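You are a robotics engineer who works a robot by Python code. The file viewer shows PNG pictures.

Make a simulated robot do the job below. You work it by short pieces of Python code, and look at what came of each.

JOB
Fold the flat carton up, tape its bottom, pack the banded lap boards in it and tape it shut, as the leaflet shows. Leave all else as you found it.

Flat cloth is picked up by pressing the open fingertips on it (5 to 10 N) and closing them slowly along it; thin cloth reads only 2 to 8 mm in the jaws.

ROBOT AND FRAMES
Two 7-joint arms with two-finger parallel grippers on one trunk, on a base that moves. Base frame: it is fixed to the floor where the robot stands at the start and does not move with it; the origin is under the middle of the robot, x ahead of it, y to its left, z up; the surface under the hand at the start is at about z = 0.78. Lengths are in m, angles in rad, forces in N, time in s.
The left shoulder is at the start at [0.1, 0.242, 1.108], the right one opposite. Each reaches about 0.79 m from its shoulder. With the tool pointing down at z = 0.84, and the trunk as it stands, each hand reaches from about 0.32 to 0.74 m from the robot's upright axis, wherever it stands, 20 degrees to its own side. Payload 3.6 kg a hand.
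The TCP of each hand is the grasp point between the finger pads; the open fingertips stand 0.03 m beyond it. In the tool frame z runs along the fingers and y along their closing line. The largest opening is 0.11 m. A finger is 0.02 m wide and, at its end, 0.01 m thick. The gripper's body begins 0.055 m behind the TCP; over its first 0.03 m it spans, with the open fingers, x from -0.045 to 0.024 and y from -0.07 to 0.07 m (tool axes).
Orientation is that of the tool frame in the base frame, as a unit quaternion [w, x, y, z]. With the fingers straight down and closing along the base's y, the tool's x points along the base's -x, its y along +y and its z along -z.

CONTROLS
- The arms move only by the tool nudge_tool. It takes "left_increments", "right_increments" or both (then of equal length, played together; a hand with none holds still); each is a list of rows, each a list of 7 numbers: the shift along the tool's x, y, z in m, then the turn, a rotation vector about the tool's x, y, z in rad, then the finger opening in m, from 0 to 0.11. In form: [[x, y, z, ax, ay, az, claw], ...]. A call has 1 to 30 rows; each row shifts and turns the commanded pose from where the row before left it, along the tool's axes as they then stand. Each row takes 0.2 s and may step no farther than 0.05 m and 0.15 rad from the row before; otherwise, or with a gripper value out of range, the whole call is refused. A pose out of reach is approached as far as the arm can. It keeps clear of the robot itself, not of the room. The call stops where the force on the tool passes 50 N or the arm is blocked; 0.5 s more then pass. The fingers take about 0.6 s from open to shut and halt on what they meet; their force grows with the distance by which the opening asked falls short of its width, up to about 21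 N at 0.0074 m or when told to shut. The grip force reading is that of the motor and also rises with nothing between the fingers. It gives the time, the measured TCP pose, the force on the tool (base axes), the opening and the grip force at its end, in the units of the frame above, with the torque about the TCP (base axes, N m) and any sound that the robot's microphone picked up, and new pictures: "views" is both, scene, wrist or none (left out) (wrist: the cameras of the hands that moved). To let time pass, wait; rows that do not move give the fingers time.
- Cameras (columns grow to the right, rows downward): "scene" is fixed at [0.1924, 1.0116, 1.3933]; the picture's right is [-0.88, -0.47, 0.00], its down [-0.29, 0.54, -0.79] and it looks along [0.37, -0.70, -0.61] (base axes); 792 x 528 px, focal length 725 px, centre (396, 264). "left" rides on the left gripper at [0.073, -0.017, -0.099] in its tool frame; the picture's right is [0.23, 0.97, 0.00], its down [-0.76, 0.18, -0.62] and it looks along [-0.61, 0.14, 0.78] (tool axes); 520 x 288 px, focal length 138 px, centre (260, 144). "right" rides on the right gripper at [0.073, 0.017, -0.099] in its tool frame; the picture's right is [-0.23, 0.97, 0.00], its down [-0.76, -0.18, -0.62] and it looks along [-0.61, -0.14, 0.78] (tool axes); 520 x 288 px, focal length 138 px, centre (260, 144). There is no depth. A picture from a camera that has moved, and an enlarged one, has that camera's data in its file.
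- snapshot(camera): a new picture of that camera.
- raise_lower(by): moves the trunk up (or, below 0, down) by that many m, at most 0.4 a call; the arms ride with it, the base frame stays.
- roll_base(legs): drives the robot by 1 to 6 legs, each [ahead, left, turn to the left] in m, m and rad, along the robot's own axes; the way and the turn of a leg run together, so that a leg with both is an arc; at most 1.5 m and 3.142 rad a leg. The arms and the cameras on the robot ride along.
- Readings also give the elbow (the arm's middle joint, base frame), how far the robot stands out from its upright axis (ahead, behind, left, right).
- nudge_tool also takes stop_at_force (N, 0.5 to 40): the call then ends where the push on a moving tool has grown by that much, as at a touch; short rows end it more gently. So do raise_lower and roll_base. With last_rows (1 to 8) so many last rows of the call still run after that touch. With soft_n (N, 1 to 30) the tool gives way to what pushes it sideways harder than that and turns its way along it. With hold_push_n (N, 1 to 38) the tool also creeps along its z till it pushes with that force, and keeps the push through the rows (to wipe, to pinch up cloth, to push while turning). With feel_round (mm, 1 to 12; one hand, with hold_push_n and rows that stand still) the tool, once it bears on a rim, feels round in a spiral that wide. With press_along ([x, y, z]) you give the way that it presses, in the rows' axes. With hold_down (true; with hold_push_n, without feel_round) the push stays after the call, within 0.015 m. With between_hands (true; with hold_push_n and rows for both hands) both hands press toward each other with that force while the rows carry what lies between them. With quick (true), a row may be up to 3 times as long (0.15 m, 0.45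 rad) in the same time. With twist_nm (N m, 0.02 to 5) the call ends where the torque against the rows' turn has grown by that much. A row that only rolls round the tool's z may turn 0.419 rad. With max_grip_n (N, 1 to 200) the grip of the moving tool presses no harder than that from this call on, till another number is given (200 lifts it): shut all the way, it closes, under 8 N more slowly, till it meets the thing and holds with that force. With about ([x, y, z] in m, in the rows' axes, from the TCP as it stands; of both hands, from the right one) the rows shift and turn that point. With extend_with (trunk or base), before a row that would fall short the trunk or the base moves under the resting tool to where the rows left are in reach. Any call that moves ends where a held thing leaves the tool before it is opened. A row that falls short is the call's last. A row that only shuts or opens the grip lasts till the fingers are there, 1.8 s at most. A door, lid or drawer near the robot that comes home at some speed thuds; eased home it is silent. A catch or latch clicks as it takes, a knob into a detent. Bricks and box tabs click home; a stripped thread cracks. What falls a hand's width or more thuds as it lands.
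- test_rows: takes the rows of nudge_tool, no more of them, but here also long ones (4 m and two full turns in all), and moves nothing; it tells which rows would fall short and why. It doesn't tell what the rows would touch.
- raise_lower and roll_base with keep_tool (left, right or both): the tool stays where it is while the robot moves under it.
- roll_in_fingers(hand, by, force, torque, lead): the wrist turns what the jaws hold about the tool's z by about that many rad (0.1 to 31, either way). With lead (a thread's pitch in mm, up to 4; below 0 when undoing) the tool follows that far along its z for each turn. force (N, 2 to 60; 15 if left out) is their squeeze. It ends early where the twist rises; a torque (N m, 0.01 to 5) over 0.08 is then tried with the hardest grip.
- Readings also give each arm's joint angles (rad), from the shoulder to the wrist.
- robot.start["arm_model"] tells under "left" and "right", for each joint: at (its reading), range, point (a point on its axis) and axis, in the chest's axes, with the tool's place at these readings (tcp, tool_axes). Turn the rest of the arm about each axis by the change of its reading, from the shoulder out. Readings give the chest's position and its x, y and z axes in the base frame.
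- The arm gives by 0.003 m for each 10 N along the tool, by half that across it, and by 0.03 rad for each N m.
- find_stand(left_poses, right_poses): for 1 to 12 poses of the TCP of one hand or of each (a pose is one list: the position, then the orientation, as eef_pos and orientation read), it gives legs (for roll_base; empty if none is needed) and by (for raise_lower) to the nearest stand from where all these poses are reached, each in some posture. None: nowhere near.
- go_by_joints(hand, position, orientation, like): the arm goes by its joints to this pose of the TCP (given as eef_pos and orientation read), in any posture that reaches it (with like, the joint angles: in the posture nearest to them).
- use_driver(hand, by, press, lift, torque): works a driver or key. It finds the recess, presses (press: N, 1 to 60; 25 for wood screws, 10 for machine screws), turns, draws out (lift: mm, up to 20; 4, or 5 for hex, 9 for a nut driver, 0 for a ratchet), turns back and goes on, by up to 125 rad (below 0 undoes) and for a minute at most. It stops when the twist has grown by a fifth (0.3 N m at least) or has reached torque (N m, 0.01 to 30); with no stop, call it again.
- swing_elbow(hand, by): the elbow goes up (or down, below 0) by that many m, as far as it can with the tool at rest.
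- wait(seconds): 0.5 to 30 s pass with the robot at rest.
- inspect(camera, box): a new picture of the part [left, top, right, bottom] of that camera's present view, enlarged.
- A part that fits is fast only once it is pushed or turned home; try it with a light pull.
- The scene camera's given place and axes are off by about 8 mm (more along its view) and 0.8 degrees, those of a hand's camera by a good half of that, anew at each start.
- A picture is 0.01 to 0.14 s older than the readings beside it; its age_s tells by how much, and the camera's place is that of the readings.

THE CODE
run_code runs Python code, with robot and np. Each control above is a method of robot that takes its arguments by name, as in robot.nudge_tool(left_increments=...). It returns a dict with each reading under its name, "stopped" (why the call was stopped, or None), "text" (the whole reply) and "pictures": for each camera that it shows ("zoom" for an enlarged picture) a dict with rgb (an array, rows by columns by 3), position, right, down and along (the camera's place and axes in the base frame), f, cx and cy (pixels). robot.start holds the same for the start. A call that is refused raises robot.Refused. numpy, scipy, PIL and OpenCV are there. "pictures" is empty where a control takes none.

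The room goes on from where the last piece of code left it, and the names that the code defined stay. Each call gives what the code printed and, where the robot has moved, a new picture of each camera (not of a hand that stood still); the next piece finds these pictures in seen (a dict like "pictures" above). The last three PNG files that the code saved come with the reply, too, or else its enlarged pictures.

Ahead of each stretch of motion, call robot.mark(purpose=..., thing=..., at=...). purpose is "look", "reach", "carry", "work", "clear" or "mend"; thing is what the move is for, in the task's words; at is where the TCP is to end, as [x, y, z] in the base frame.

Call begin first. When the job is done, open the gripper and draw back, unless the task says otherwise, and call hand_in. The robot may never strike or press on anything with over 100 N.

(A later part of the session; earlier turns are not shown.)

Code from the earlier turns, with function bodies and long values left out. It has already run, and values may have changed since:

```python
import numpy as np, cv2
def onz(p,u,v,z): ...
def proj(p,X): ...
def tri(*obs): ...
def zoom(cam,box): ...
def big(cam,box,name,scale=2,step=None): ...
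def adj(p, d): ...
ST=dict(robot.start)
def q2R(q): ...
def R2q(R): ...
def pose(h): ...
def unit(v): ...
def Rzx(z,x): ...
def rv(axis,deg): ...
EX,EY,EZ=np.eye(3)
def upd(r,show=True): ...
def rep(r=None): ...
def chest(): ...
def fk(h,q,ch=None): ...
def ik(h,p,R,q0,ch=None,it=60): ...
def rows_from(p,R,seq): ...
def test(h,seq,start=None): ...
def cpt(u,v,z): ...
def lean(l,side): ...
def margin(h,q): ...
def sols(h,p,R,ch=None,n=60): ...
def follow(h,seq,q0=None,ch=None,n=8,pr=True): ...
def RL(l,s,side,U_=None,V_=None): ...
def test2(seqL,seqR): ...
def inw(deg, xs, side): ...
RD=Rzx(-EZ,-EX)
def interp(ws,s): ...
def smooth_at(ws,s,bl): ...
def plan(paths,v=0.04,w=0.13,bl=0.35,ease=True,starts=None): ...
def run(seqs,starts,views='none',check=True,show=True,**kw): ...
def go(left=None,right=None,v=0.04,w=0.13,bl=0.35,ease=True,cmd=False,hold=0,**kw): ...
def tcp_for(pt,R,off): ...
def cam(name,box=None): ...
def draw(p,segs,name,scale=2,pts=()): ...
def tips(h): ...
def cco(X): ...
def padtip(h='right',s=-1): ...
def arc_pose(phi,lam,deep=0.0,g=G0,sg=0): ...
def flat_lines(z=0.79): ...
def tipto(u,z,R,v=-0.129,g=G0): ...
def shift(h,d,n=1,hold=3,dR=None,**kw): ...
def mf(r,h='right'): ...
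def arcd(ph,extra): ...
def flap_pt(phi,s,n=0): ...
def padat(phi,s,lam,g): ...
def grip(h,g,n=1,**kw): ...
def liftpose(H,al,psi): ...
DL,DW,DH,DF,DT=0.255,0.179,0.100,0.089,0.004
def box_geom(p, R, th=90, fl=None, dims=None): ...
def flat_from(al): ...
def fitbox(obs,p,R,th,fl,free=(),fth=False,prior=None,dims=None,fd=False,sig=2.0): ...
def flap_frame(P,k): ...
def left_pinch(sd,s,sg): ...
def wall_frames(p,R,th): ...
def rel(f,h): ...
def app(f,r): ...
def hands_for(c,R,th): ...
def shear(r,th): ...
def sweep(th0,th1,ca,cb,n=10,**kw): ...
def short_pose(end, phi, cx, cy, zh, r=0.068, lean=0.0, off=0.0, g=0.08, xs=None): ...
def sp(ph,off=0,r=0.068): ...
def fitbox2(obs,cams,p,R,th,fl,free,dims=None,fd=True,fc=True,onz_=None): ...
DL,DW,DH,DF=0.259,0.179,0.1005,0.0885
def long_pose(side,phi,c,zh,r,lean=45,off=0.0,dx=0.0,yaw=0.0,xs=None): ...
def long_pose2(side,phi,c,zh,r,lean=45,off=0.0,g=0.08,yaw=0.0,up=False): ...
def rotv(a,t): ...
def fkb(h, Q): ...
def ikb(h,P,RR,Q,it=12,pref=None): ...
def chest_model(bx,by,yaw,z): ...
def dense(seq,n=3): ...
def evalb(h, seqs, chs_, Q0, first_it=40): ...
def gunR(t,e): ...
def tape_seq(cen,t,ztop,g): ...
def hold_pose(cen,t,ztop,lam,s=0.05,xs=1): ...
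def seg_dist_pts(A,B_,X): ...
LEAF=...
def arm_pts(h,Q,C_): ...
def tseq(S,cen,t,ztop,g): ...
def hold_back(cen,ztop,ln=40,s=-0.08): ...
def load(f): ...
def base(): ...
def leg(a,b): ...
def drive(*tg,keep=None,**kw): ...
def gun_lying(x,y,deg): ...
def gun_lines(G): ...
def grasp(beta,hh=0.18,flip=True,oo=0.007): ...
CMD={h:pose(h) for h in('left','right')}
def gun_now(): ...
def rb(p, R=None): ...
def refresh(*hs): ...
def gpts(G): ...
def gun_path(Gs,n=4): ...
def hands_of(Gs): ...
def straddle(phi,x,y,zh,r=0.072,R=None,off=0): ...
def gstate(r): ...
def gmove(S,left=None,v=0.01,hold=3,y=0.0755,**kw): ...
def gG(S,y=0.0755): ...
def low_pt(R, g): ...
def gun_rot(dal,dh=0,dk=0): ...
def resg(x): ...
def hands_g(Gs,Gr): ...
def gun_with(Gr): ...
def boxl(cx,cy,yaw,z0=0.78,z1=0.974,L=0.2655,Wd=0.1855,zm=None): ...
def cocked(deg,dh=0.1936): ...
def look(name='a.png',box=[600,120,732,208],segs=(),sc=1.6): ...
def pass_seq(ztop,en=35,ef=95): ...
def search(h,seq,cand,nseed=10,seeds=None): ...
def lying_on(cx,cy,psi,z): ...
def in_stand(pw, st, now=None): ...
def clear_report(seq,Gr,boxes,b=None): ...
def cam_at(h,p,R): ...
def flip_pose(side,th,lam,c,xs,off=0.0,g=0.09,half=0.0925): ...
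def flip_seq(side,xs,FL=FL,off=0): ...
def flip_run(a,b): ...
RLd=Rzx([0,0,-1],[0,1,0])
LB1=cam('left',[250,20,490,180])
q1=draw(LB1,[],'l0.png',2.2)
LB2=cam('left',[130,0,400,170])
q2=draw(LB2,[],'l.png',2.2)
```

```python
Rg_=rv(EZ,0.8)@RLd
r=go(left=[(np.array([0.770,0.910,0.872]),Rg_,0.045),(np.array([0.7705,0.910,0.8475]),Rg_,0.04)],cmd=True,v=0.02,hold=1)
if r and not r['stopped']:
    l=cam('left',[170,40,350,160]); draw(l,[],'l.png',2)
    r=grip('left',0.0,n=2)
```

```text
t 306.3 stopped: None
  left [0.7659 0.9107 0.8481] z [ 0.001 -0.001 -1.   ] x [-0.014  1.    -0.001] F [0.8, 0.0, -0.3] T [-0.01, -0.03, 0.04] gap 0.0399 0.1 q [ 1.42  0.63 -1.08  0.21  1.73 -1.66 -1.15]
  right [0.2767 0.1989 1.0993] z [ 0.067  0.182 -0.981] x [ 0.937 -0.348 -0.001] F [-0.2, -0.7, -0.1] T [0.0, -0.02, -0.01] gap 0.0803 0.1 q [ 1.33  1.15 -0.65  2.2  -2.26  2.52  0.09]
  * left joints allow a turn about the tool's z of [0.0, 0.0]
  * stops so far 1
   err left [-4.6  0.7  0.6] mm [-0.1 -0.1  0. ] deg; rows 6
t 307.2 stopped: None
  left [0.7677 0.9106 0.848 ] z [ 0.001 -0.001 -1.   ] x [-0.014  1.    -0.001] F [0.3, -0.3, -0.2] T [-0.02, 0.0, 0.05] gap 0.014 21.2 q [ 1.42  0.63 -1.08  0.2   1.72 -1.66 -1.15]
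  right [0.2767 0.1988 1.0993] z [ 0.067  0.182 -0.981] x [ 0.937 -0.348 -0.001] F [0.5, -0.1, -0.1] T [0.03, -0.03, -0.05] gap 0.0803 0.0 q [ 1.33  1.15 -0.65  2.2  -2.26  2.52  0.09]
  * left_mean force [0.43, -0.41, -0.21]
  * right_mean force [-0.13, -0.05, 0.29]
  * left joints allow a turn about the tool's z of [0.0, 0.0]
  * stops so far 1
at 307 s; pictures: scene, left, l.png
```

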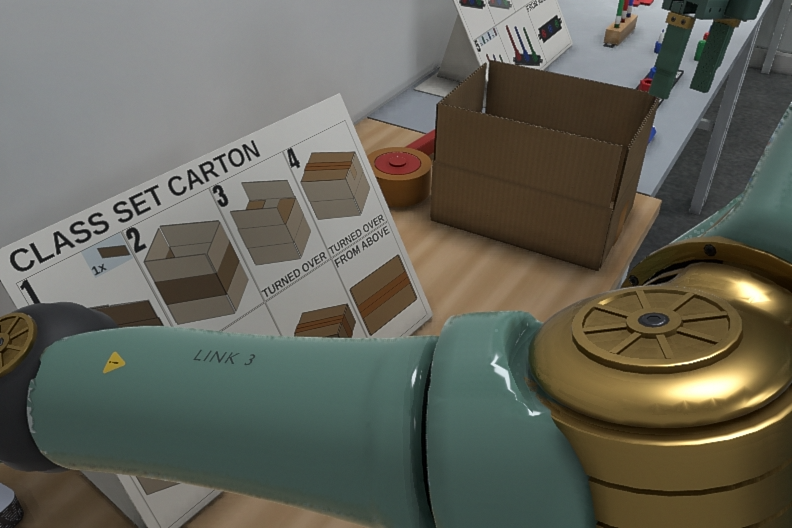

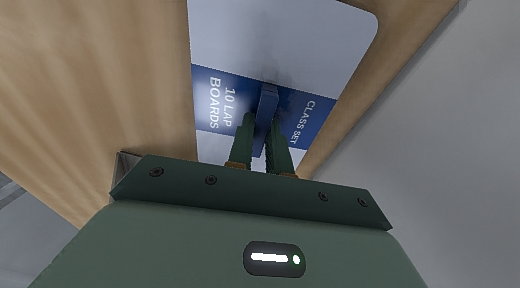

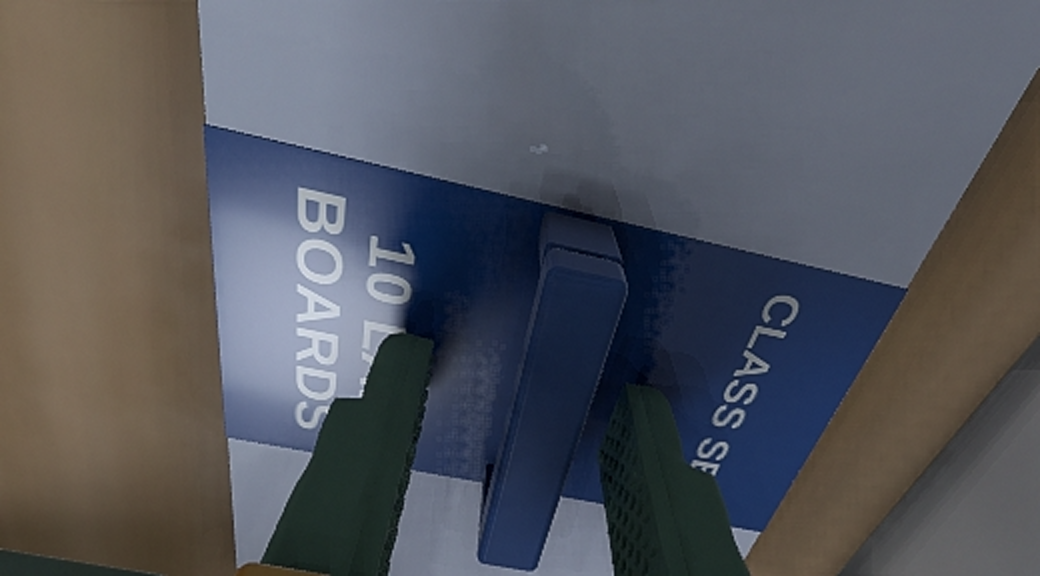

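```python
CMD['left']=pose('left')
robot.mark(purpose='carry',thing='banded lap boards into the carton',at=[0.459,0.0765,0.856])
r=go(left=[(np.array([0.763,0.913,0.872]),Rg_,0),(np.array([0.73,0.922,0.91]),Rg_,0)],cmd=True,v=0.02,hold=2)
print(r['left_mean force'],DL,DW,DH,DF,DT)
CX,CY=0.459,0.0765; ZS=0.880; ZL=0.883
RHd=Rzx([0,0.12,-1],[0,-1,0])
seqL=[(np.array([CX,CY,1.08]),RD),(np.array([CX,CY,0.855]),RD),(np.array([CX,CY,1.02]),RD)]+[short_pose(-1,ph,CX,CY,ZS)[:2] for ph in(0,45,90,122)]+[(np.array([CX-0.06,CY,1.03]),RD)]+[long_pose(1,ph,(CX,CY),ZL,0.07)[:2] for ph in(0,45,90)]
seqR=[short_pose(1,ph,CX,CY,ZS)[:2] for ph in(0,45,90,122)]+[(np.array([CX+0.04,CY,1.03]),Rzx(-EZ,[1,0,0])),(np.array([CX,CY-0.025,0.915]),RHd),(np.array([CX,CY-0.025,1.03]),RHd)]+[long_pose2(-1,ph,(CX,CY),ZL,0.07)[:2] for ph in(0,45,90)]
cand=[(x,y,a,z) for x in (-0.12,-0.08,-0.04,0.0) for y in (-0.05,0.02,0.08,0.15) for a in (-10,0,10) for z in (1.17,1.23)]
oL=search('left',dense(seqL,2),cand,seeds=[np.array([1.6,0.6,-1.4,1.8,2.4,-2.0,1.4])]); oR=search('right',dense(seqR,2),cand,seeds=[np.array([1.4,0.8,-1.0,1.5,-2.1,2.2,0.1])])
sc=np.minimum(oL[0],oR[0])
for i in np.argsort(-sc)[:14]: print(cand[i],oL[0][i].round(2),oR[0][i].round(2),oL[1][i,6].round(1),oR[1][i,0].round(1))
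i=cand.index((0.0,0.15,10,1.17)); print(oL[0][i],oR[0][i])
```

```text
t 308.7 stopped: None
  left [0.7315 0.9235 0.9105] z [ 0.    -0.003 -1.   ] x [-0.008  1.    -0.003] F [0.4, -0.3, -6.8] T [-0.04, -0.01, 0.02] gap 0.014 21.2 q [ 1.31  1.   -1.03  0.95  1.91 -1.93 -0.69]
  right [0.2764 0.2009 1.099 ] z [ 0.067  0.182 -0.981] x [ 0.937 -0.348 -0.001] F [0.3, -0.4, 0.4] T [-0.02, 0.03, -0.01] gap 0.0803 0.0 q [ 1.32  1.15 -0.65  2.2  -2.26  2.51  0.09]
  * left_mean force [-0.35, -0.38, -7.24]
  * right_mean force [-0.2, -0.08, 0.03]
  * left joints allow a turn about the tool's z of [2.269, -3.665]
  * stops so far 1
   err left [1.5 1.5 0.5] mm [-0.2 -0.  -0.3] deg; rows 7
[-0.35, -0.38, -7.24] 0.259 0.179 0.1005 0.0885 0.004
(-0.04, 0.15, 0, 1.17) 0.32 0.21 [ 1.8  0.  -1.6  1.8  2.2 -1.8  2.4] [ 1.7  0.  -1.4  0.7 -2.4  2.  -0. ]
(0.0, 0.15, 0, 1.23) 0.31 0.21 [ 1.6 -0.  -1.7  1.8  2.  -1.8  2.4] [ 1.5  0.1 -1.4  0.8 -2.4  1.9  0.1]
(0.0, 0.15, 0, 1.17) 0.37 0.2 [ 1.8 -0.  -1.6  1.9  2.2 -1.8  2.5] [ 1.6  0.2 -1.4  1.  -2.4  2.   0.2]
(-0.04, 0.08, 10, 1.17) 0.27 0.2 [ 1.8  0.  -1.6  1.8  2.2 -1.8  2.2] [ 1.7  0.2 -1.4  0.9 -2.4  2.   0.2]
(0.0, 0.08, 10, 1.23) 0.28 0.19 [ 1.6  0.  -1.7  1.9  2.  -1.8  2.3] [ 1.5  0.2 -1.4  1.  -2.4  1.9  0.3]
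(0.0, 0.08, 0, 1.23) 0.46 0.19 [ 1.6  0.2 -1.7  2.1  2.  -1.8  2.4] [ 1.5 -0.2 -1.4  0.5 -2.4  1.8  0.1]
(0.0, 0.08, 10, 1.17) 0.34 0.19 [ 1.8  0.  -1.6  2.   2.2 -1.8  2.4] [ 1.6  0.3 -1.4  1.2 -2.4  2.1  0.3]
(-0.04, 0.02, 10, 1.17) 0.41 0.19 [ 1.8  0.2 -1.6  2.   2.2 -1.9  2.2] [ 1.7 -0.  -1.4  0.6 -2.4  2.   0.1]
(0.0, 0.08, 0, 1.17) 0.37 0.19 [ 1.8  0.2 -1.6  2.1  2.2 -1.8  2.5] [ 1.7 -0.  -1.4  0.8 -2.4  2.   0.2]
(0.0, 0.15, -10, 1.17) 0.38 0.19 [ 1.9  0.2 -1.7  2.1  2.2 -1.7  2.6] [ 1.7 -0.2 -1.4  0.6 -2.4  2.  -0.1]
(0.0, 0.02, 10, 1.23) 0.46 0.18 [ 1.6  0.2 -1.7  2.1  2.  -1.8  2.2] [ 1.5  0.  -1.4  0.7 -2.4  1.9  0.3]
(0.0, -0.05, 10, 1.17) 0.24 0.18 [ 1.8  0.5 -1.6  2.3  2.2 -1.9  2.2] [ 1.7 -0.2 -1.4  0.5 -2.4  2.   0.2]
(0.0, 0.02, 10, 1.17) 0.37 0.18 [ 1.8  0.2 -1.6  2.1  2.2 -1.8  2.3] [ 1.6  0.1 -1.4  1.  -2.4  2.   0.3]
(-0.04, 0.08, 10, 1.23) 0.17 0.2 [ 1.6  0.  -1.7  1.8  2.  -1.8  2.1] [ 1.5  0.1 -1.4  0.6 -2.4  1.9  0.1]
0.10340491616684044 0.22889987828790836
at 309 s; pictures: scene, left
```

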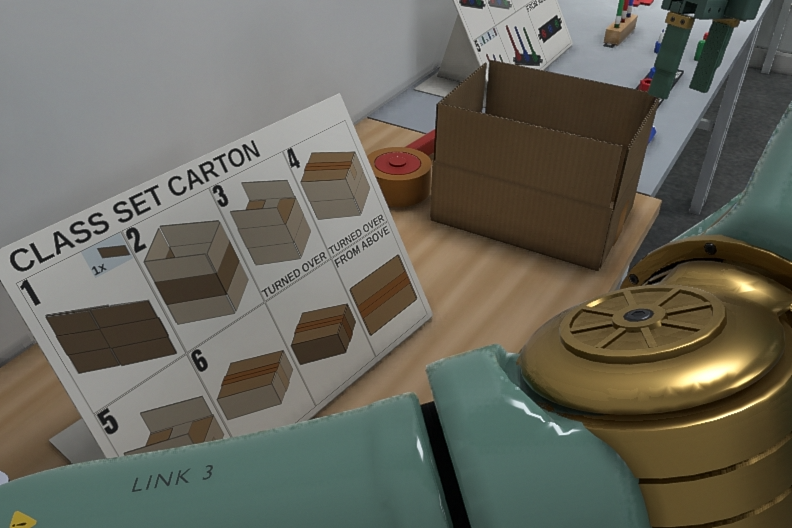

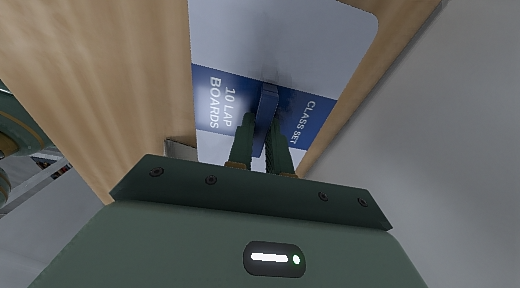

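```python
print(np.round(LEAF,3))
def bpts(p,R):
    return np.array([p+R@np.array([a,b,c]) for a in np.linspace(-0.1,0.1,5) for b in np.linspace(-0.072,0.072,4) for c in(0.036,0.068)])
Lq=np.array([(1-u)*((1-v)*np.array([0.49,0.373,0.78])+v*np.array([0.59,0.385,1.08]))+u*((1-v)*np.array([0.577,0.78,0.78])+v*np.array([0.675,0.765,1.08])) for u in np.linspace(0,1,30) for v in np.linspace(0,1,25)])
wT=rb([0.38,0.2,1.08],RD)
sq=[(np.array([0.60,0.93,1.0]),rv(EZ,10)@RLd,0),(np.array([0.49,0.84,1.07]),rv(EZ,40)@RLd,0),(*wT,0)]
print(wT[0],min(np.linalg.norm(bpts(w[0],w[1])[:,None]-Lq[None],axis=2).min() for w in dense([CMD['left']]+sq,6)))
follow('left',sq)
r=go(left=sq,cmd=True,v=0.035,w=0.11)
STF=(-0.04,0.10,5)
if r and not r['stopped']: r=drive(STF)
```

```text
[[0.49  0.373 0.78 ]
 [0.502 0.374 0.818]
 [0.515 0.376 0.855]
 [0.528 0.378 0.893]
 [0.54  0.379 0.93 ]
 [0.552 0.38  0.968]
 [0.565 0.382 1.005]
 [0.578 0.384 1.042]
 [0.59  0.385 1.08 ]
 [0.498 0.41  0.78 ]
 [0.51  0.411 0.818]
 [0.523 0.412 0.855]
 [0.535 0.414 0.892]
 [0.548 0.415 0.93 ]
 [0.56  0.416 0.968]
 [0.573 0.417 1.005]
 [0.585 0.418 1.042]
 [0.598 0.42  1.08 ]
 [0.506 0.447 0.78 ]
 [0.518 0.448 0.817]
 [0.531 0.449 0.855]
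 [0.543 0.45  0.893]
 [0.556 0.451 0.93 ]
 [0.568 0.451 0.968]
 [0.581 0.452 1.005]
 [0.593 0.453 1.042]
 [0.605 0.454 1.08 ]
 [0.514 0.484 0.78 ]
 [0.526 0.485 0.818]
 [0.539 0.485 0.855]
 [0.551 0.486 0.892]
 [0.563 0.486 0.93 ]
 [0.576 0.487 0.968]
 [0.588 0.487 1.005]
 [0.601 0.488 1.042]
 [0.613 0.489 1.08 ]
 [0.522 0.521 0.78 ]
 [0.534 0.521 0.818]
 [0.546 0.522 0.855]
 [0.559 0.522 0.892]
 [0.571 0.522 0.93 ]
 [0.584 0.522 0.968]
 [0.596 0.523 1.005]
 [0.608 0.523 1.042]
 [0.621 0.523 1.08 ]
 [0.53  0.558 0.78 ]
 [0.542 0.558 0.818]
 [0.554 0.558 0.855]
 [0.567 0.558 0.893]
 [0.579 0.558 0.93 ]
 [0.591 0.558 0.968]
 [0.604 0.558 1.005]
 [0.616 0.558 1.042]
 [0.629 0.558 1.08 ]
 [0.537 0.595 0.78 ]
 [0.55  0.595 0.818]
 [0.562 0.594 0.855]
 [0.575 0.594 0.892]
 [0.587 0.594 0.93 ]
 [0.599 0.593 0.968]
 [0.612 0.593 1.005]
 [0.624 0.593 1.042]
 [0.636 0.592 1.08 ]
 [0.545 0.632 0.78 ]
 [0.558 0.631 0.818]
 [0.57  0.631 0.855]
 [0.582 0.63  0.893]
 [0.595 0.629 0.93 ]
 [0.607 0.629 0.968]
 [0.619 0.628 1.005]
 [0.632 0.627 1.042]
 [0.644 0.627 1.08 ]
 [0.553 0.669 0.78 ]
 [0.566 0.668 0.818]
 [0.578 0.667 0.855]
 [0.59  0.666 0.892]
 [0.603 0.665 0.93 ]
 [0.615 0.664 0.968]
 [0.627 0.663 1.005]
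 [0.64  0.662 1.043]
 [0.652 0.661 1.08 ]
 [0.561 0.706 0.78 ]
 [0.573 0.705 0.818]
 [0.586 0.703 0.855]
 [0.598 0.702 0.893]
 [0.61  0.701 0.93 ]
 [0.623 0.7   0.968]
 [0.635 0.698 1.005]
 [0.647 0.697 1.043]
 [0.66  0.696 1.08 ]
 [0.569 0.743 0.78 ]
 [0.581 0.741 0.818]
 [0.594 0.74  0.855]
 [0.606 0.738 0.892]
 [0.618 0.737 0.93 ]
 [0.63  0.735 0.968]
 [0.643 0.734 1.005]
 [0.655 0.732 1.042]
 [0.667 0.73  1.08 ]
 [0.577 0.78  0.78 ]
 [0.589 0.778 0.818]
 [0.601 0.776 0.855]
 [0.614 0.774 0.893]
 [0.626 0.772 0.93 ]
 [0.638 0.771 0.968]
 [0.651 0.769 1.005]
 [0.663 0.767 1.042]
 [0.675 0.765 1.08 ]]
[0.4577 0.6474 1.08  ] 0.04339424887669119
   [ 1.3   1.49 -1.04  1.74  2.24 -2.06 -0.11] err 0.000 elbow [0.346 1.067 1.162]
   [ 1.47  1.52 -0.97  2.23  2.65 -2.34  1.09] err 0.000 elbow [0.338 1.072 1.175]
   [ 1.76  0.87 -1.23  2.21  2.67 -2.34  2.24] err 0.000 elbow [0.475 0.924 1.185]
t 312.3 stopped: None
  left [0.4588 0.6477 1.0795] z [ 0.006 -0.001 -1.   ] x [-0.935  0.354 -0.006] F [-0.3, -0.4, -7.1] T [0.02, -0.03, 0.0] gap 0.014 20.7 q [ 1.79  0.87 -1.28  2.21  2.64 -2.29  2.2 ]
  right [0.2775 0.2    1.0985] z [ 0.067  0.182 -0.981] x [ 0.937 -0.348 -0.001] F [-0.4, 0.0, 0.3] T [-0.05, -0.05, 0.0] gap 0.0803 0.1 q [ 1.32  1.15 -0.65  2.2  -2.26  2.51  0.09]
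  * left joints allow a turn about the tool's z of [5.411, -1.745]
  * stops so far 1
   err left [ 1.1  0.3 -0.5] mm [-0.1 -0.3  0. ] deg; rows 16
t 315.7 stopped: None
  left [0.3243 0.3273 1.079 ] z [-0.004 -0.004 -1.   ] x [-0.997 -0.074  0.004] F [0.1, 0.5, -6.9] T [-0.05, -0.01, 0.02] gap 0.014 20.7 q [ 1.79  0.87 -1.28  2.2   2.65 -2.29  2.2 ]
  right [ 0.3482 -0.1552  1.0992] z [-0.018  0.193 -0.981] x [ 0.997  0.079 -0.002] F [0.0, -0.4, 0.5] T [0.01, 0.01, 0.02] gap 0.0803 0.0 q [ 1.32  1.15 -0.65  2.2  -2.26  2.51  0.09]
  * stops so far 1
base [-0.0394  0.1027] 4.6
at 316 s; pictures: scene, right, left
```

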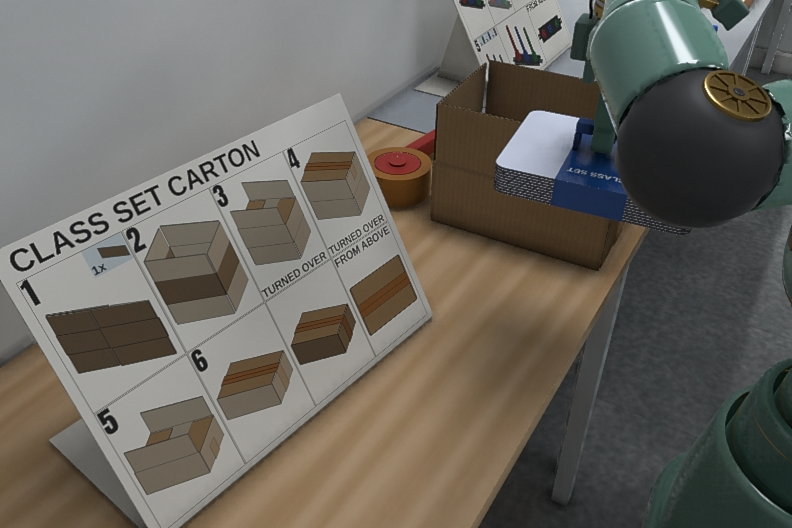

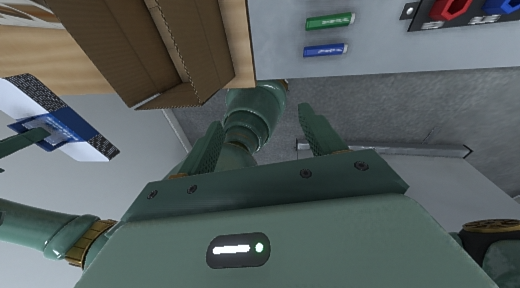

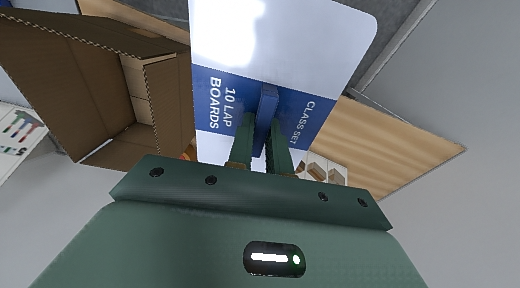

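```python
r=go(left=[(np.array([0.42,0.17,1.075]),RD,0),(np.array([CX,CY,1.06]),RD,0)],cmd=True,v=0.035,hold=1)
def boardl(p,R):
    c=[(-0.099,-0.071),(0.099,-0.071),(0.099,0.071),(-0.099,0.071),(-0.099,-0.071)]
    return [[p+R@np.array([a,b,z]) for a,b in c] for z in(0.037,0.068)]
segs=boardl(*pose('left'))+boxl(CX,CY,0,z0=0.78,z1=0.974,zm=0.884)
q=look('a.png',[400,10,700,285],segs,1.4)
l=cam('left'); draw(l,segs,'l.png',2.2)
r_=cam('right',[0,0,300,170]); draw(r_,segs,'r.png',2.2)
```

```text
t 318.1 stopped: None
  left [0.459  0.0776 1.0613] z [ 0.002 -0.002 -1.   ] x [-1.    -0.006 -0.002] F [-0.2, 0.3, -7.3] T [-0.03, -0.05, 0.02] gap 0.014 20.7 q [ 1.73 -0.06 -1.29  1.22  2.32 -2.31  2.05]
  right [ 0.3495 -0.156   1.0978] z [-0.018  0.193 -0.981] x [ 0.997  0.079 -0.002] F [-0.2, 0.0, -0.3] T [0.04, -0.02, 0.01] gap 0.0803 0.0 q [ 1.31  1.15 -0.65  2.2  -2.26  2.5   0.09]
  * left joints allow a turn about the tool's z of [5.411, -1.571]
  * stops so far 1
   err left [0.  1.1 1.3] mm [-0.1 -0.1  0.3] deg; rows 11
at 318 s; pictures: scene, left, a.png, l.png, r.png
```

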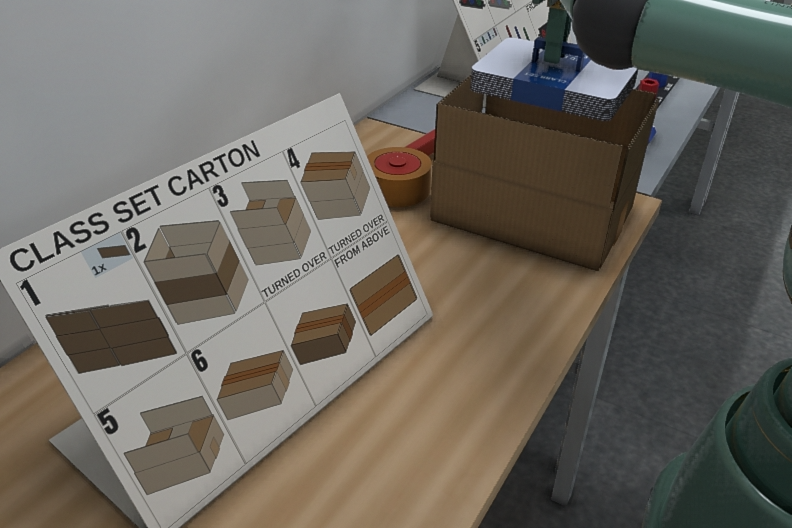

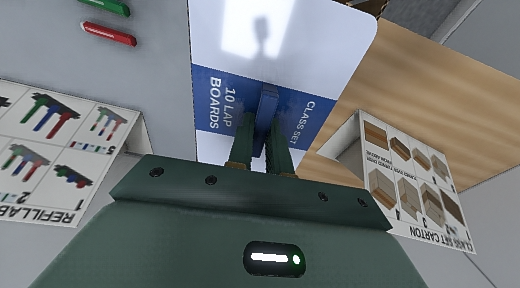

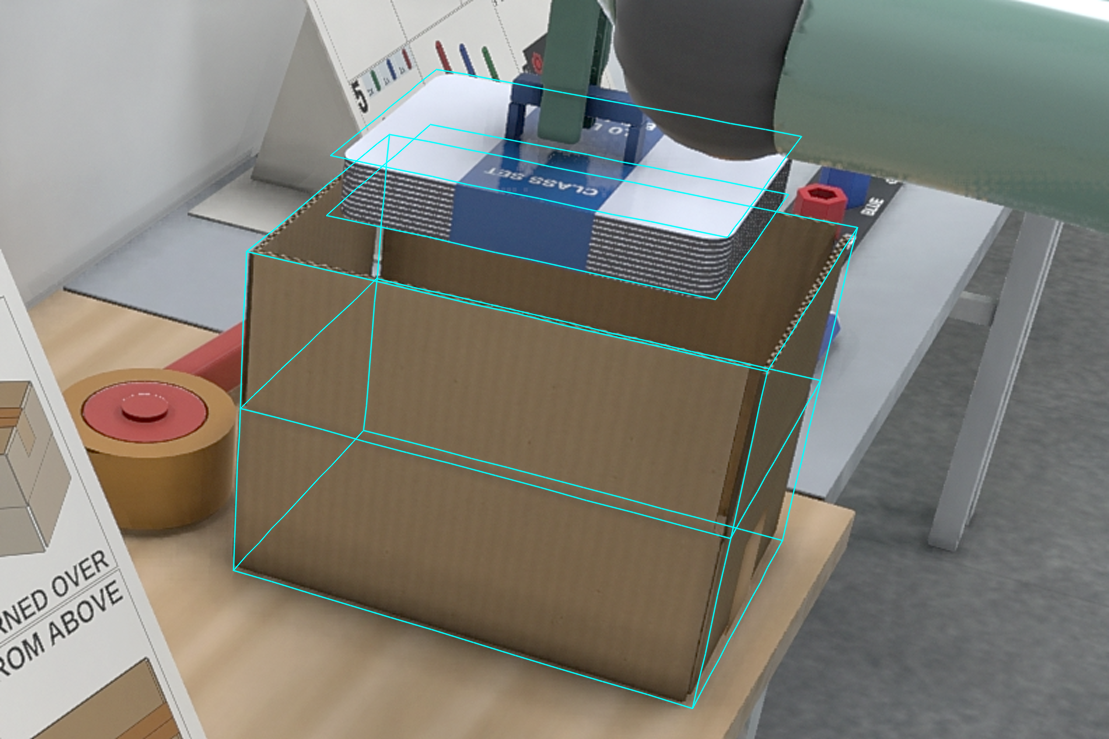

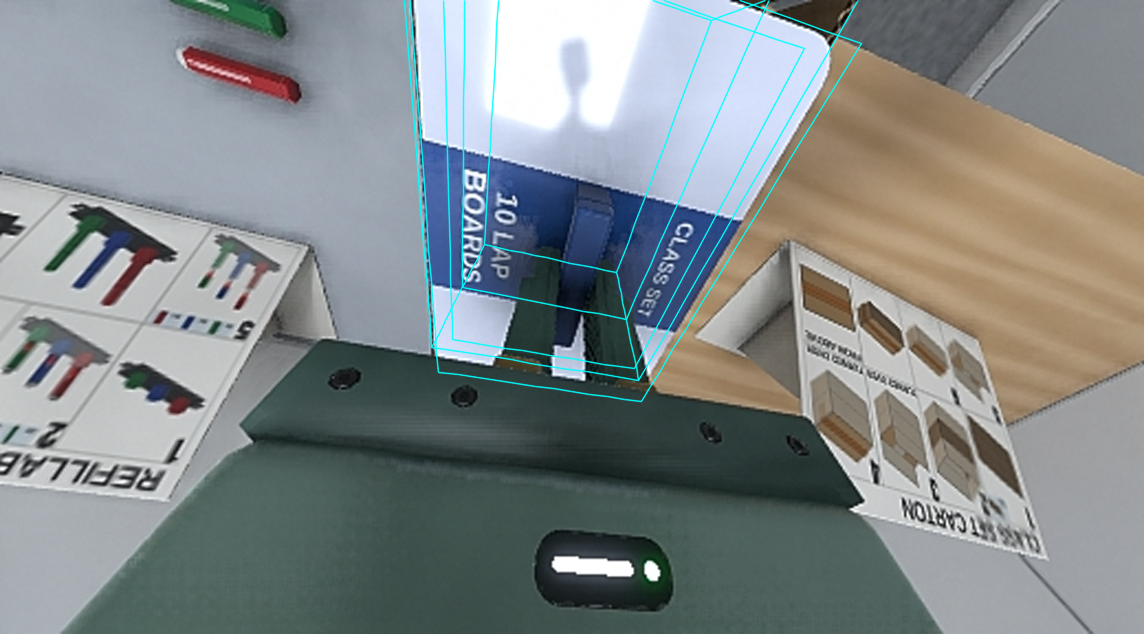

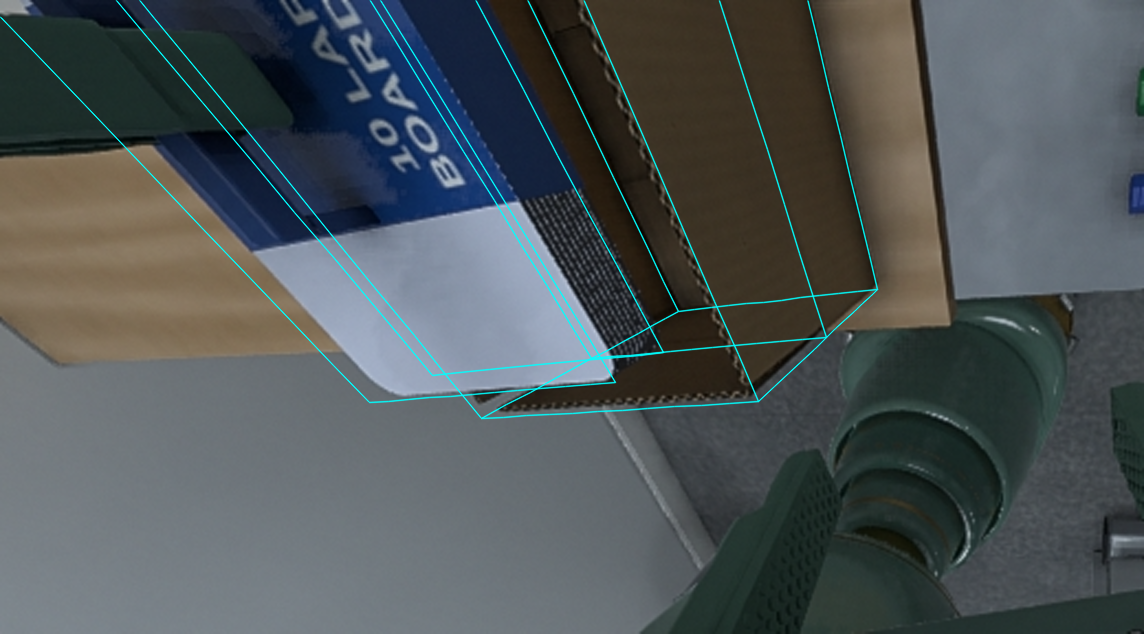

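```python
r=go(left=[(np.array([CX,CY+0.001,0.866]),RD,0)],cmd=True,v=0.025,hold=0)
if r and not r['stopped']:
    r=go(left=[(np.array([CX,CY+0.001,0.846]),RD,0)],cmd=True,v=0.004,stop_at_force=6)
```

```text
t 320.6 stopped: None
  left [0.4581 0.0775 0.8671] z [ 0.004 -0.002 -1.   ] x [-1.    -0.004 -0.004] F [0.6, 0.2, -7.2] T [0.01, 0.01, 0.01] gap 0.014 21.0 q [ 1.31 -0.06 -1.33  1.18  1.74 -2.01  1.77]
  right [ 0.3494 -0.156   1.098 ] z [-0.018  0.193 -0.981] x [ 0.997  0.079 -0.002] F [-0.1, 0.6, 0.3] T [0.0, 0.05, 0.01] gap 0.0803 0.0 q [ 1.32  1.15 -0.65  2.2  -2.26  2.51  0.09]
  * left joints allow a turn about the tool's z of [4.712, -1.222]
  * stops so far 1
   err left [-0.9  0.   1.1] mm [-0.1 -0.2  0.2] deg; rows 10
t 322.2 stopped: stopped in row 6 (left hand): the force on the tool changed by as much as was asked; the commanded pose now lies on the row's line, as far along as the tool got
  left [0.4609 0.0783 0.8561] z [ 0.    -0.002 -1.   ] x [-1.    -0.004  0.   ] F [0.3, 0.1, -6.8] T [0.04, 0.05, -0.05] gap 0.014 20.6 q [ 1.29 -0.07 -1.33  1.16  1.71 -1.99  1.74]
  right [ 0.3492 -0.1559  1.098 ] z [-0.018  0.193 -0.981] x [ 0.997  0.079 -0.002] F [0.0, 0.2, 0.1] T [-0.04, 0.01, 0.01] gap 0.0803 0.0 q [ 1.32  1.15 -0.65  2.2  -2.26  2.51  0.09]
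  * left joints allow a turn about the tool's z of [4.712, -1.222]
  * stops so far 1
  * stopped in row 6 (left hand) the force on the tool changed by as much as was asked; the commanded pose now lies on the row's line, as far along as the tool got
   err left [ 1.9  0.8 10.1] mm [-0.1  0.   0.2] deg; rows 7
at 322 s; pictures: scene, left
```

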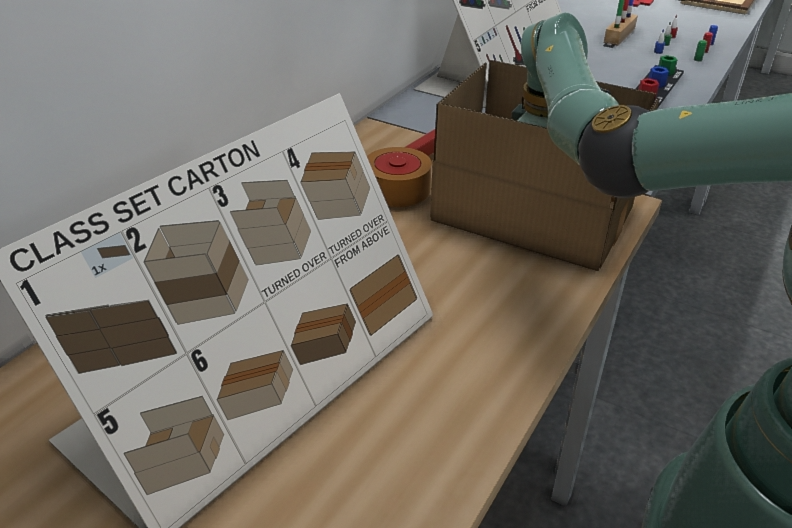

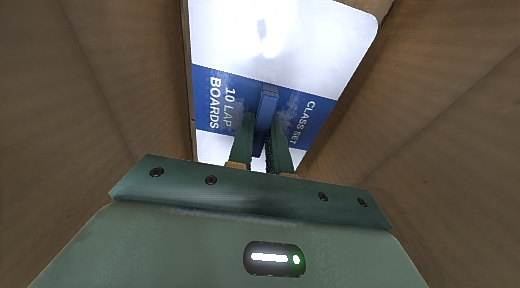

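```python
for h in('left','right'): CMD[h]=pose(h)
robot.mark(purpose='clear',thing='banded lap boards',at=[CX,CY,1.02])
r=grip('left',0.05)
L0=short_pose(-1,0,CX,CY,ZS,off=0.008); R0_=short_pose(1,0,CX,CY,ZS,off=0.008); print(L0[0],R0_[0])
sL=[(np.array([CX,CY,1.02]),RD,0.07),(np.array([0.35,CY,1.03]),RD,0.08),(np.array([L0[0][0]-0.002,CY,1.018]),RD,0.08),L0]
sR=[(np.array([0.49,-0.135,1.08]),interp([(*CMD['right'],0),R0_],0.4)[1],0.08),(np.array([0.60,-0.01,1.04]),R0_[1],0.08),(np.array([R0_[0][0]+0.003,CY,1.018]),R0_[1],0.08),R0_]
arc=[15,30,45,60,75,90,105,117,125]
aL=[short_pose(-1,ph,CX,CY,ZS) for ph in [0]+arc]; aR=[short_pose(1,ph,CX,CY,ZS) for ph in [0]+arc]
tt=test2(sL+aL,sR+aR)
if 'every row is in reach' in tt['text']:
    robot.mark(purpose='reach',thing='short top flaps',at=[float(x) for x in L0[0]])
    r=go(left=sL,right=sR,cmd=True,v=0.04,hold=1)
    q=look('a.png',[400,10,700,285],boxl(CX,CY,0,z0=0.78,z1=0.974,zm=0.884),1.4)
```

```text
t 323.1 stopped: None
  left [0.4605 0.078  0.8563] z [ 0.    -0.002 -1.   ] x [-1.    -0.004  0.   ] F [0.5, 0.3, -0.2] T [0.01, 0.02, -0.02] gap 0.0498 0.0 q [ 1.29 -0.07 -1.33  1.16  1.72 -1.99  1.74]
  right [ 0.3483 -0.1551  1.0985] z [-0.018  0.193 -0.981] x [ 0.997  0.079 -0.002] F [-0.1, -0.4, 0.5] T [-0.01, -0.01, -0.01] gap 0.0803 0.0 q [ 1.32  1.15 -0.65  2.2  -2.26  2.51  0.09]
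  * left_mean force [-0.25, -0.03, -1.59]
  * right_mean force [0.0, 0.27, 0.27]
  * left joints allow a turn about the tool's z of [4.712, -1.222]
  * stops so far 1
[0.3075 0.0765 0.974 ] [0.6105 0.0765 0.974 ]
every row is in reach
t 326.1 stopped: None
  left [0.3062 0.0769 0.9725] z [ 0.004  0.002 -1.   ] x [-1.     0.002 -0.004] F [-0.3, 0.3, 0.5] T [0.02, 0.01, -0.01] gap 0.0802 0.1 q [ 1.58  0.06 -1.47  1.9   2.18 -2.12  2.47]
  right [0.6095 0.0796 0.9759] z [-0.     0.002 -1.   ] x [1.    0.006 0.   ] F [-0.4, -0.7, -0.2] T [-0.01, -0.01, -0.02] gap 0.0803 0.0 q [ 1.66 -0.04 -1.33  0.53 -2.48  2.   -0.04]
  * left joints allow a turn about the tool's z of [5.934, -1.571]
  * right joints allow a turn about the tool's z of [3.142, -2.967]
  * stops so far 1
   err left [-1.3  0.4 -1.5] mm [ 0.1 -0.2 -0.1] deg; rows 14
   err right [-1.   3.1  1.9] mm [0.1 0.  0.3] deg; rows 14
at 326 s; pictures: scene, right, left, a.png
```

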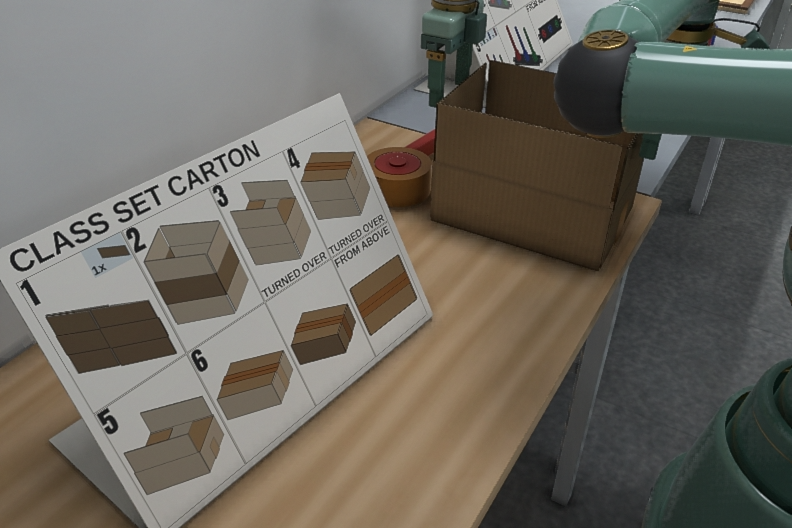

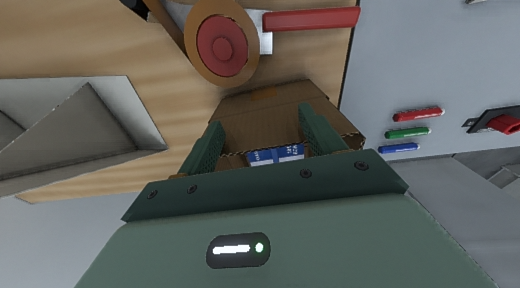

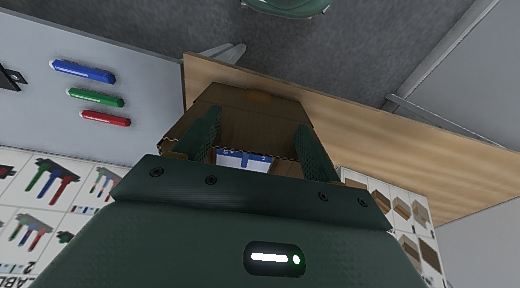

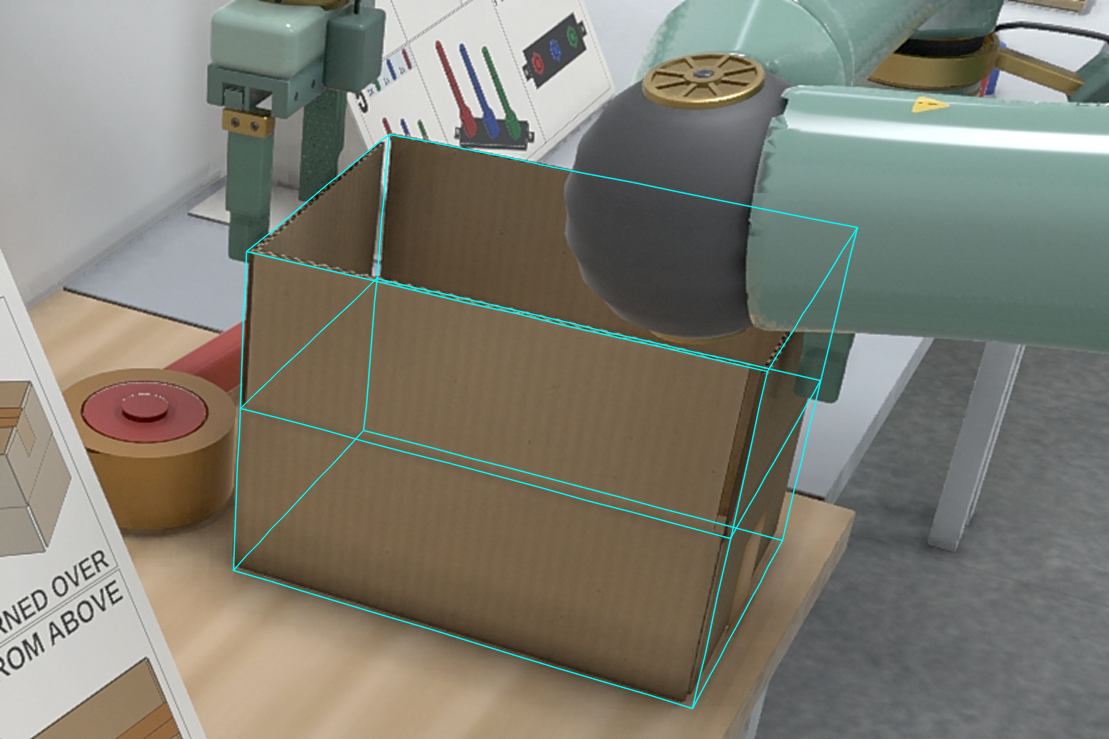

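```python
robot.mark(purpose='work',thing='short top flaps',at=[float(x) for x in aL[-1][0]])
r=go(left=aL,right=aR,cmd=True,v=0.013,bl=0.3,hold=2)
```

```text
t 329.5 stopped: None
  left [0.3914 0.0753 0.878 ] z [ 0.006 -0.004 -1.   ] x [-1.     0.004 -0.006] F [1.2, -0.2, 3.3] T [-0.12, 0.01, 0.01] gap 0.0802 0.2 q [ 1.31  0.03 -1.42  1.53  1.83 -2.06  2.05]
  right [0.5243 0.0783 0.8787] z [-0.     0.002 -1.   ] x [1.    0.008 0.   ] F [0.9, 0.9, 3.5] T [-0.05, -0.05, -0.05] gap 0.0804 0.1 q [ 1.43  0.24 -1.42  1.22 -2.46  1.87  0.43]
  * left_mean force [0.42, -0.14, 3.56]
  * right_mean force [0.09, -0.09, 3.32]
  * left joints allow a turn about the tool's z of [5.236, -1.047]
  * right joints allow a turn about the tool's z of [2.793, -3.665]
  * stops so far 1
   err left [-0.4 -1.2  1.6] mm [-0.2 -0.3 -0.2] deg; rows 16
   err right [-1.9  1.8  2.3] mm [0.1 0.  0.5] deg; rows 16
at 329 s; pictures: scene, right, left
```

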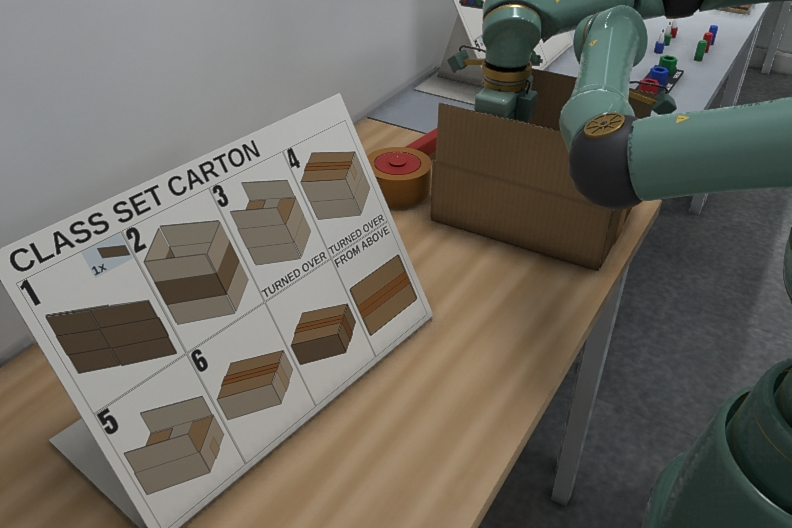

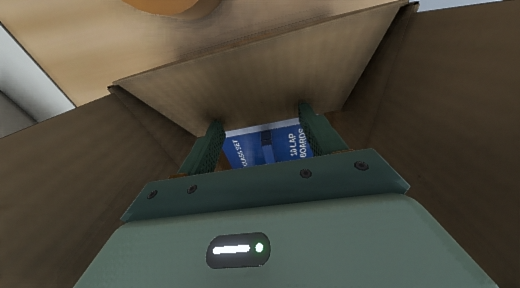

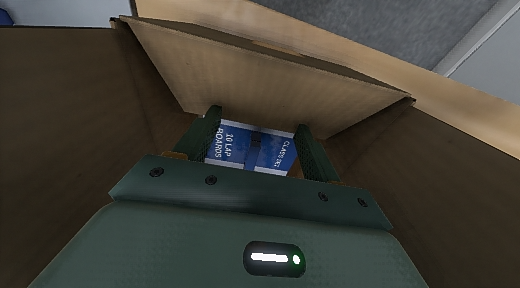

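```python
robot.mark(purpose='reach',thing='long top flaps, with the short ones held down',at=[CX,CY+0.13,0.968])
LL0=long_pose(1,0,(CX,CY),ZL,0.07,off=0.01); print(LL0[0],LL0[1].round(2))
HR=(np.array([CX,CY-0.028,0.968]),RHd,0.11)
sL=[(np.array([0.388,CY,1.018]),RD,0.06),(np.array([0.42,0.205,1.03]),interp([(0*EZ,RD,0),LL0],0.55)[1],0.0),LL0]
sR=[(np.array([0.527,CY,0.972]),aR[-1][1],0.09),(np.array([0.505,0.065,0.975]),interp([aR[-1],HR],0.45)[1],0.11),HR]
r=go(left=sL,right=sR,cmd=True,v=0.035,hold=1)
def flapl(phis,phl=(0,0),cx=None,cy=None):
    cx=cx or CX; cy=cy or CY; segs=[]
    for e_,ph in zip((-1,1),phis):
        a=np.radians(ph); h0=np.array([cx+e_*DL/2,cy,ZS]); f=np.array([-e_*np.sin(a),0,np.cos(a)])*DF
        segs.append([h0+EY*0.086,h0+EY*0.086+f,h0-EY*0.086+f,h0-EY*0.086,h0+EY*0.086])
    for s_,ph in zip((1,-1),phl):
        a=np.radians(ph); h0=np.array([cx,cy+s_*DW/2,ZL]); f=np.array([0,-s_*np.sin(a),np.cos(a)])*DF
        segs.append([h0+EX*0.126,h0+EX*0.126+f,h0-EX*0.126+f,h0-EX*0.126,h0+EX*0.126])
    return segs
r_=cam('right'); draw(r_,flapl((64,64)),'r.png',2.2)
```

```text
[0.459  0.2081 0.9668] [[-1.    0.    0.  ]
 [ 0.    0.71 -0.71]
 [ 0.   -0.71 -0.71]]
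t 333.4 stopped: None
  left [0.4585 0.2071 0.9671] z [-0.003 -0.706 -0.708] x [-1.     0.004  0.   ] F [-0.3, -0.1, -0.1] T [0.02, 0.0, -0.03] gap 0.0 14.4 q [ 0.98  0.45 -0.68  1.66  2.04 -1.8   1.34]
  right [0.4576 0.0495 0.9684] z [ 0.004  0.12  -0.993] x [-0.003 -0.993 -0.12 ] F [0.2, -0.3, -0.2] T [0.01, 0.0, 0.01] gap 0.109 0.0 q [ 1.41  0.48 -1.19  1.73 -2.53  2.13  2.09]
  * left joints allow a turn about the tool's z of [4.712, -2.443]
  * right joints allow a turn about the tool's z of [1.047, -5.411]
  * stops so far 1
   err left [-0.5 -1.   0.3] mm [ 0.1  0.  -0.3] deg; rows 18
   err right [-1.4  1.   0.4] mm [ 0.  -0.2 -0.2] deg; rows 18
at 333 s; pictures: scene, right, left, r.png
```

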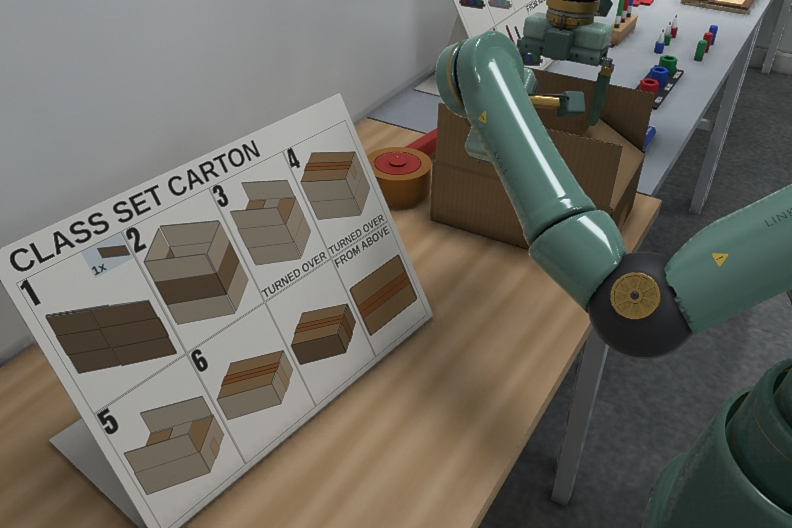

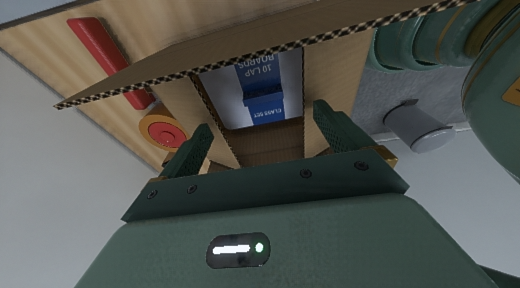

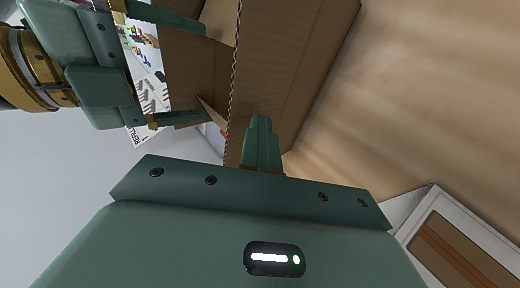

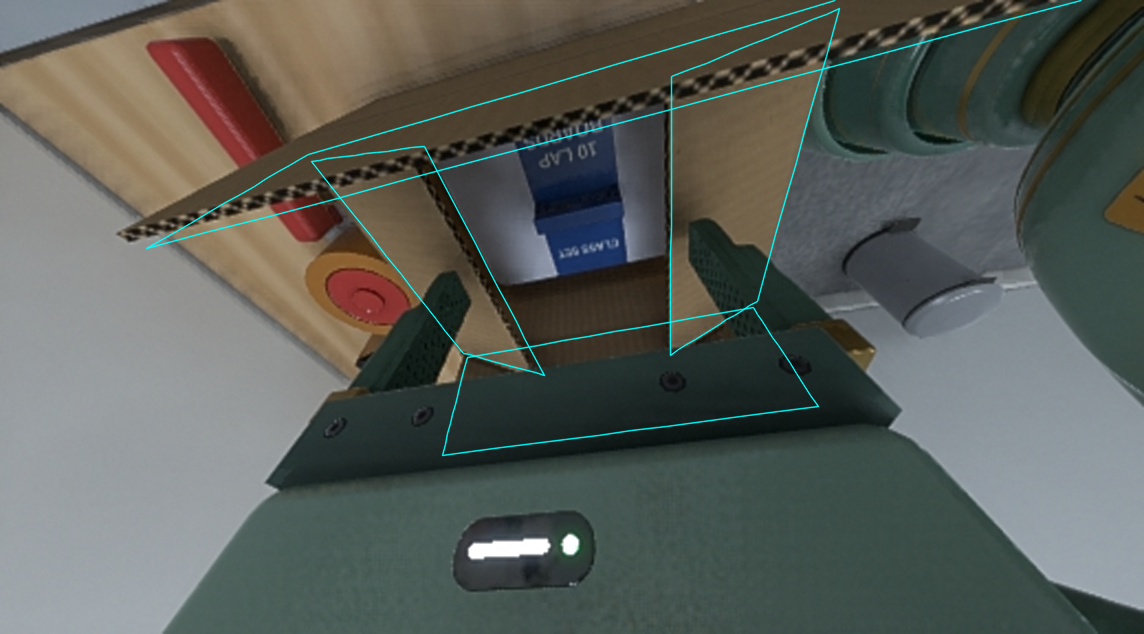

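```python
robot.mark(purpose='work',thing='left long top flap',at=[float(x) for x in long_pose(1,90,(CX,CY),ZL,0.06)[0]])
RH3=Rzx([0,0.05,-1],[0,-1,0]); H1=(np.array([CX+0.001,CY-0.030,0.912]),RH3,0.11)
LL1=long_pose(1,0,(CX,CY),ZL,0.07,off=0.002)
r=go(right=[H1],left=[LL1],cmd=True,v=0.015,hold=1)
if r and not r['stopped']:
    r=go(left=[long_pose(1,ph,(CX,CY),ZL,0.07) for ph in(12,25,40,55)],cmd=True,v=0.011,bl=0.3,hold=1)
    r_=cam('right'); draw(r_,flapl((90,90),(55,0)),'r.png',2.2)
```

```text
t 334.7 stopped: None
  left [0.4593 0.1994 0.9663] z [-0.003 -0.706 -0.708] x [-1.     0.004  0.   ] F [-0.6, -0.5, 0.0] T [0.0, 0.02, 0.01] gap 0.0 14.7 q [ 0.99  0.44 -0.69  1.66  2.02 -1.8   1.34]
  right [0.46   0.048  0.9141] z [ 0.001  0.052 -0.999] x [ 0.    -0.999 -0.052] F [0.4, 1.5, 1.6] T [0.03, 0.0, 0.01] gap 0.1089 0.1 q [ 1.37  0.46 -1.31  1.68 -2.54  2.02  2.14]
  * left joints allow a turn about the tool's z of [4.712, -2.443]
  * right joints allow a turn about the tool's z of [1.047, -5.411]
  * stops so far 1
   err left [ 0.3 -0.7 -0.5] mm [ 0.1  0.  -0.3] deg; rows 6
   err right [0.  1.5 2.1] mm [ 0.1 -0.1 -0. ] deg; rows 6
t 336.8 stopped: None
  left [0.4582 0.1278 0.9544] z [ 0.003 -0.706 -0.708] x [-1.     0.    -0.004] F [-0.3, 5.8, 3.3] T [-0.01, 0.02, -0.03] gap 0.0 14.4 q [ 0.99  0.27 -0.76  1.61  1.86 -1.73  1.39]
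  right [0.4581 0.0476 0.9135] z [ 0.003  0.051 -0.999] x [ 0.    -0.999 -0.051] F [-0.8, -1.0, 1.1] T [-0.07, 0.02, -0.03] gap 0.1092 0.2 q [ 1.37  0.46 -1.31  1.68 -2.54  2.02  2.14]
  * left joints allow a turn about the tool's z of [4.538, -1.745]
  * stops so far 1
   err left [-0.8  1.5  1.4] mm [ 0.1 -0.3 -0. ] deg; rows 10
at 337 s; pictures: scene, right, left, r.png
```

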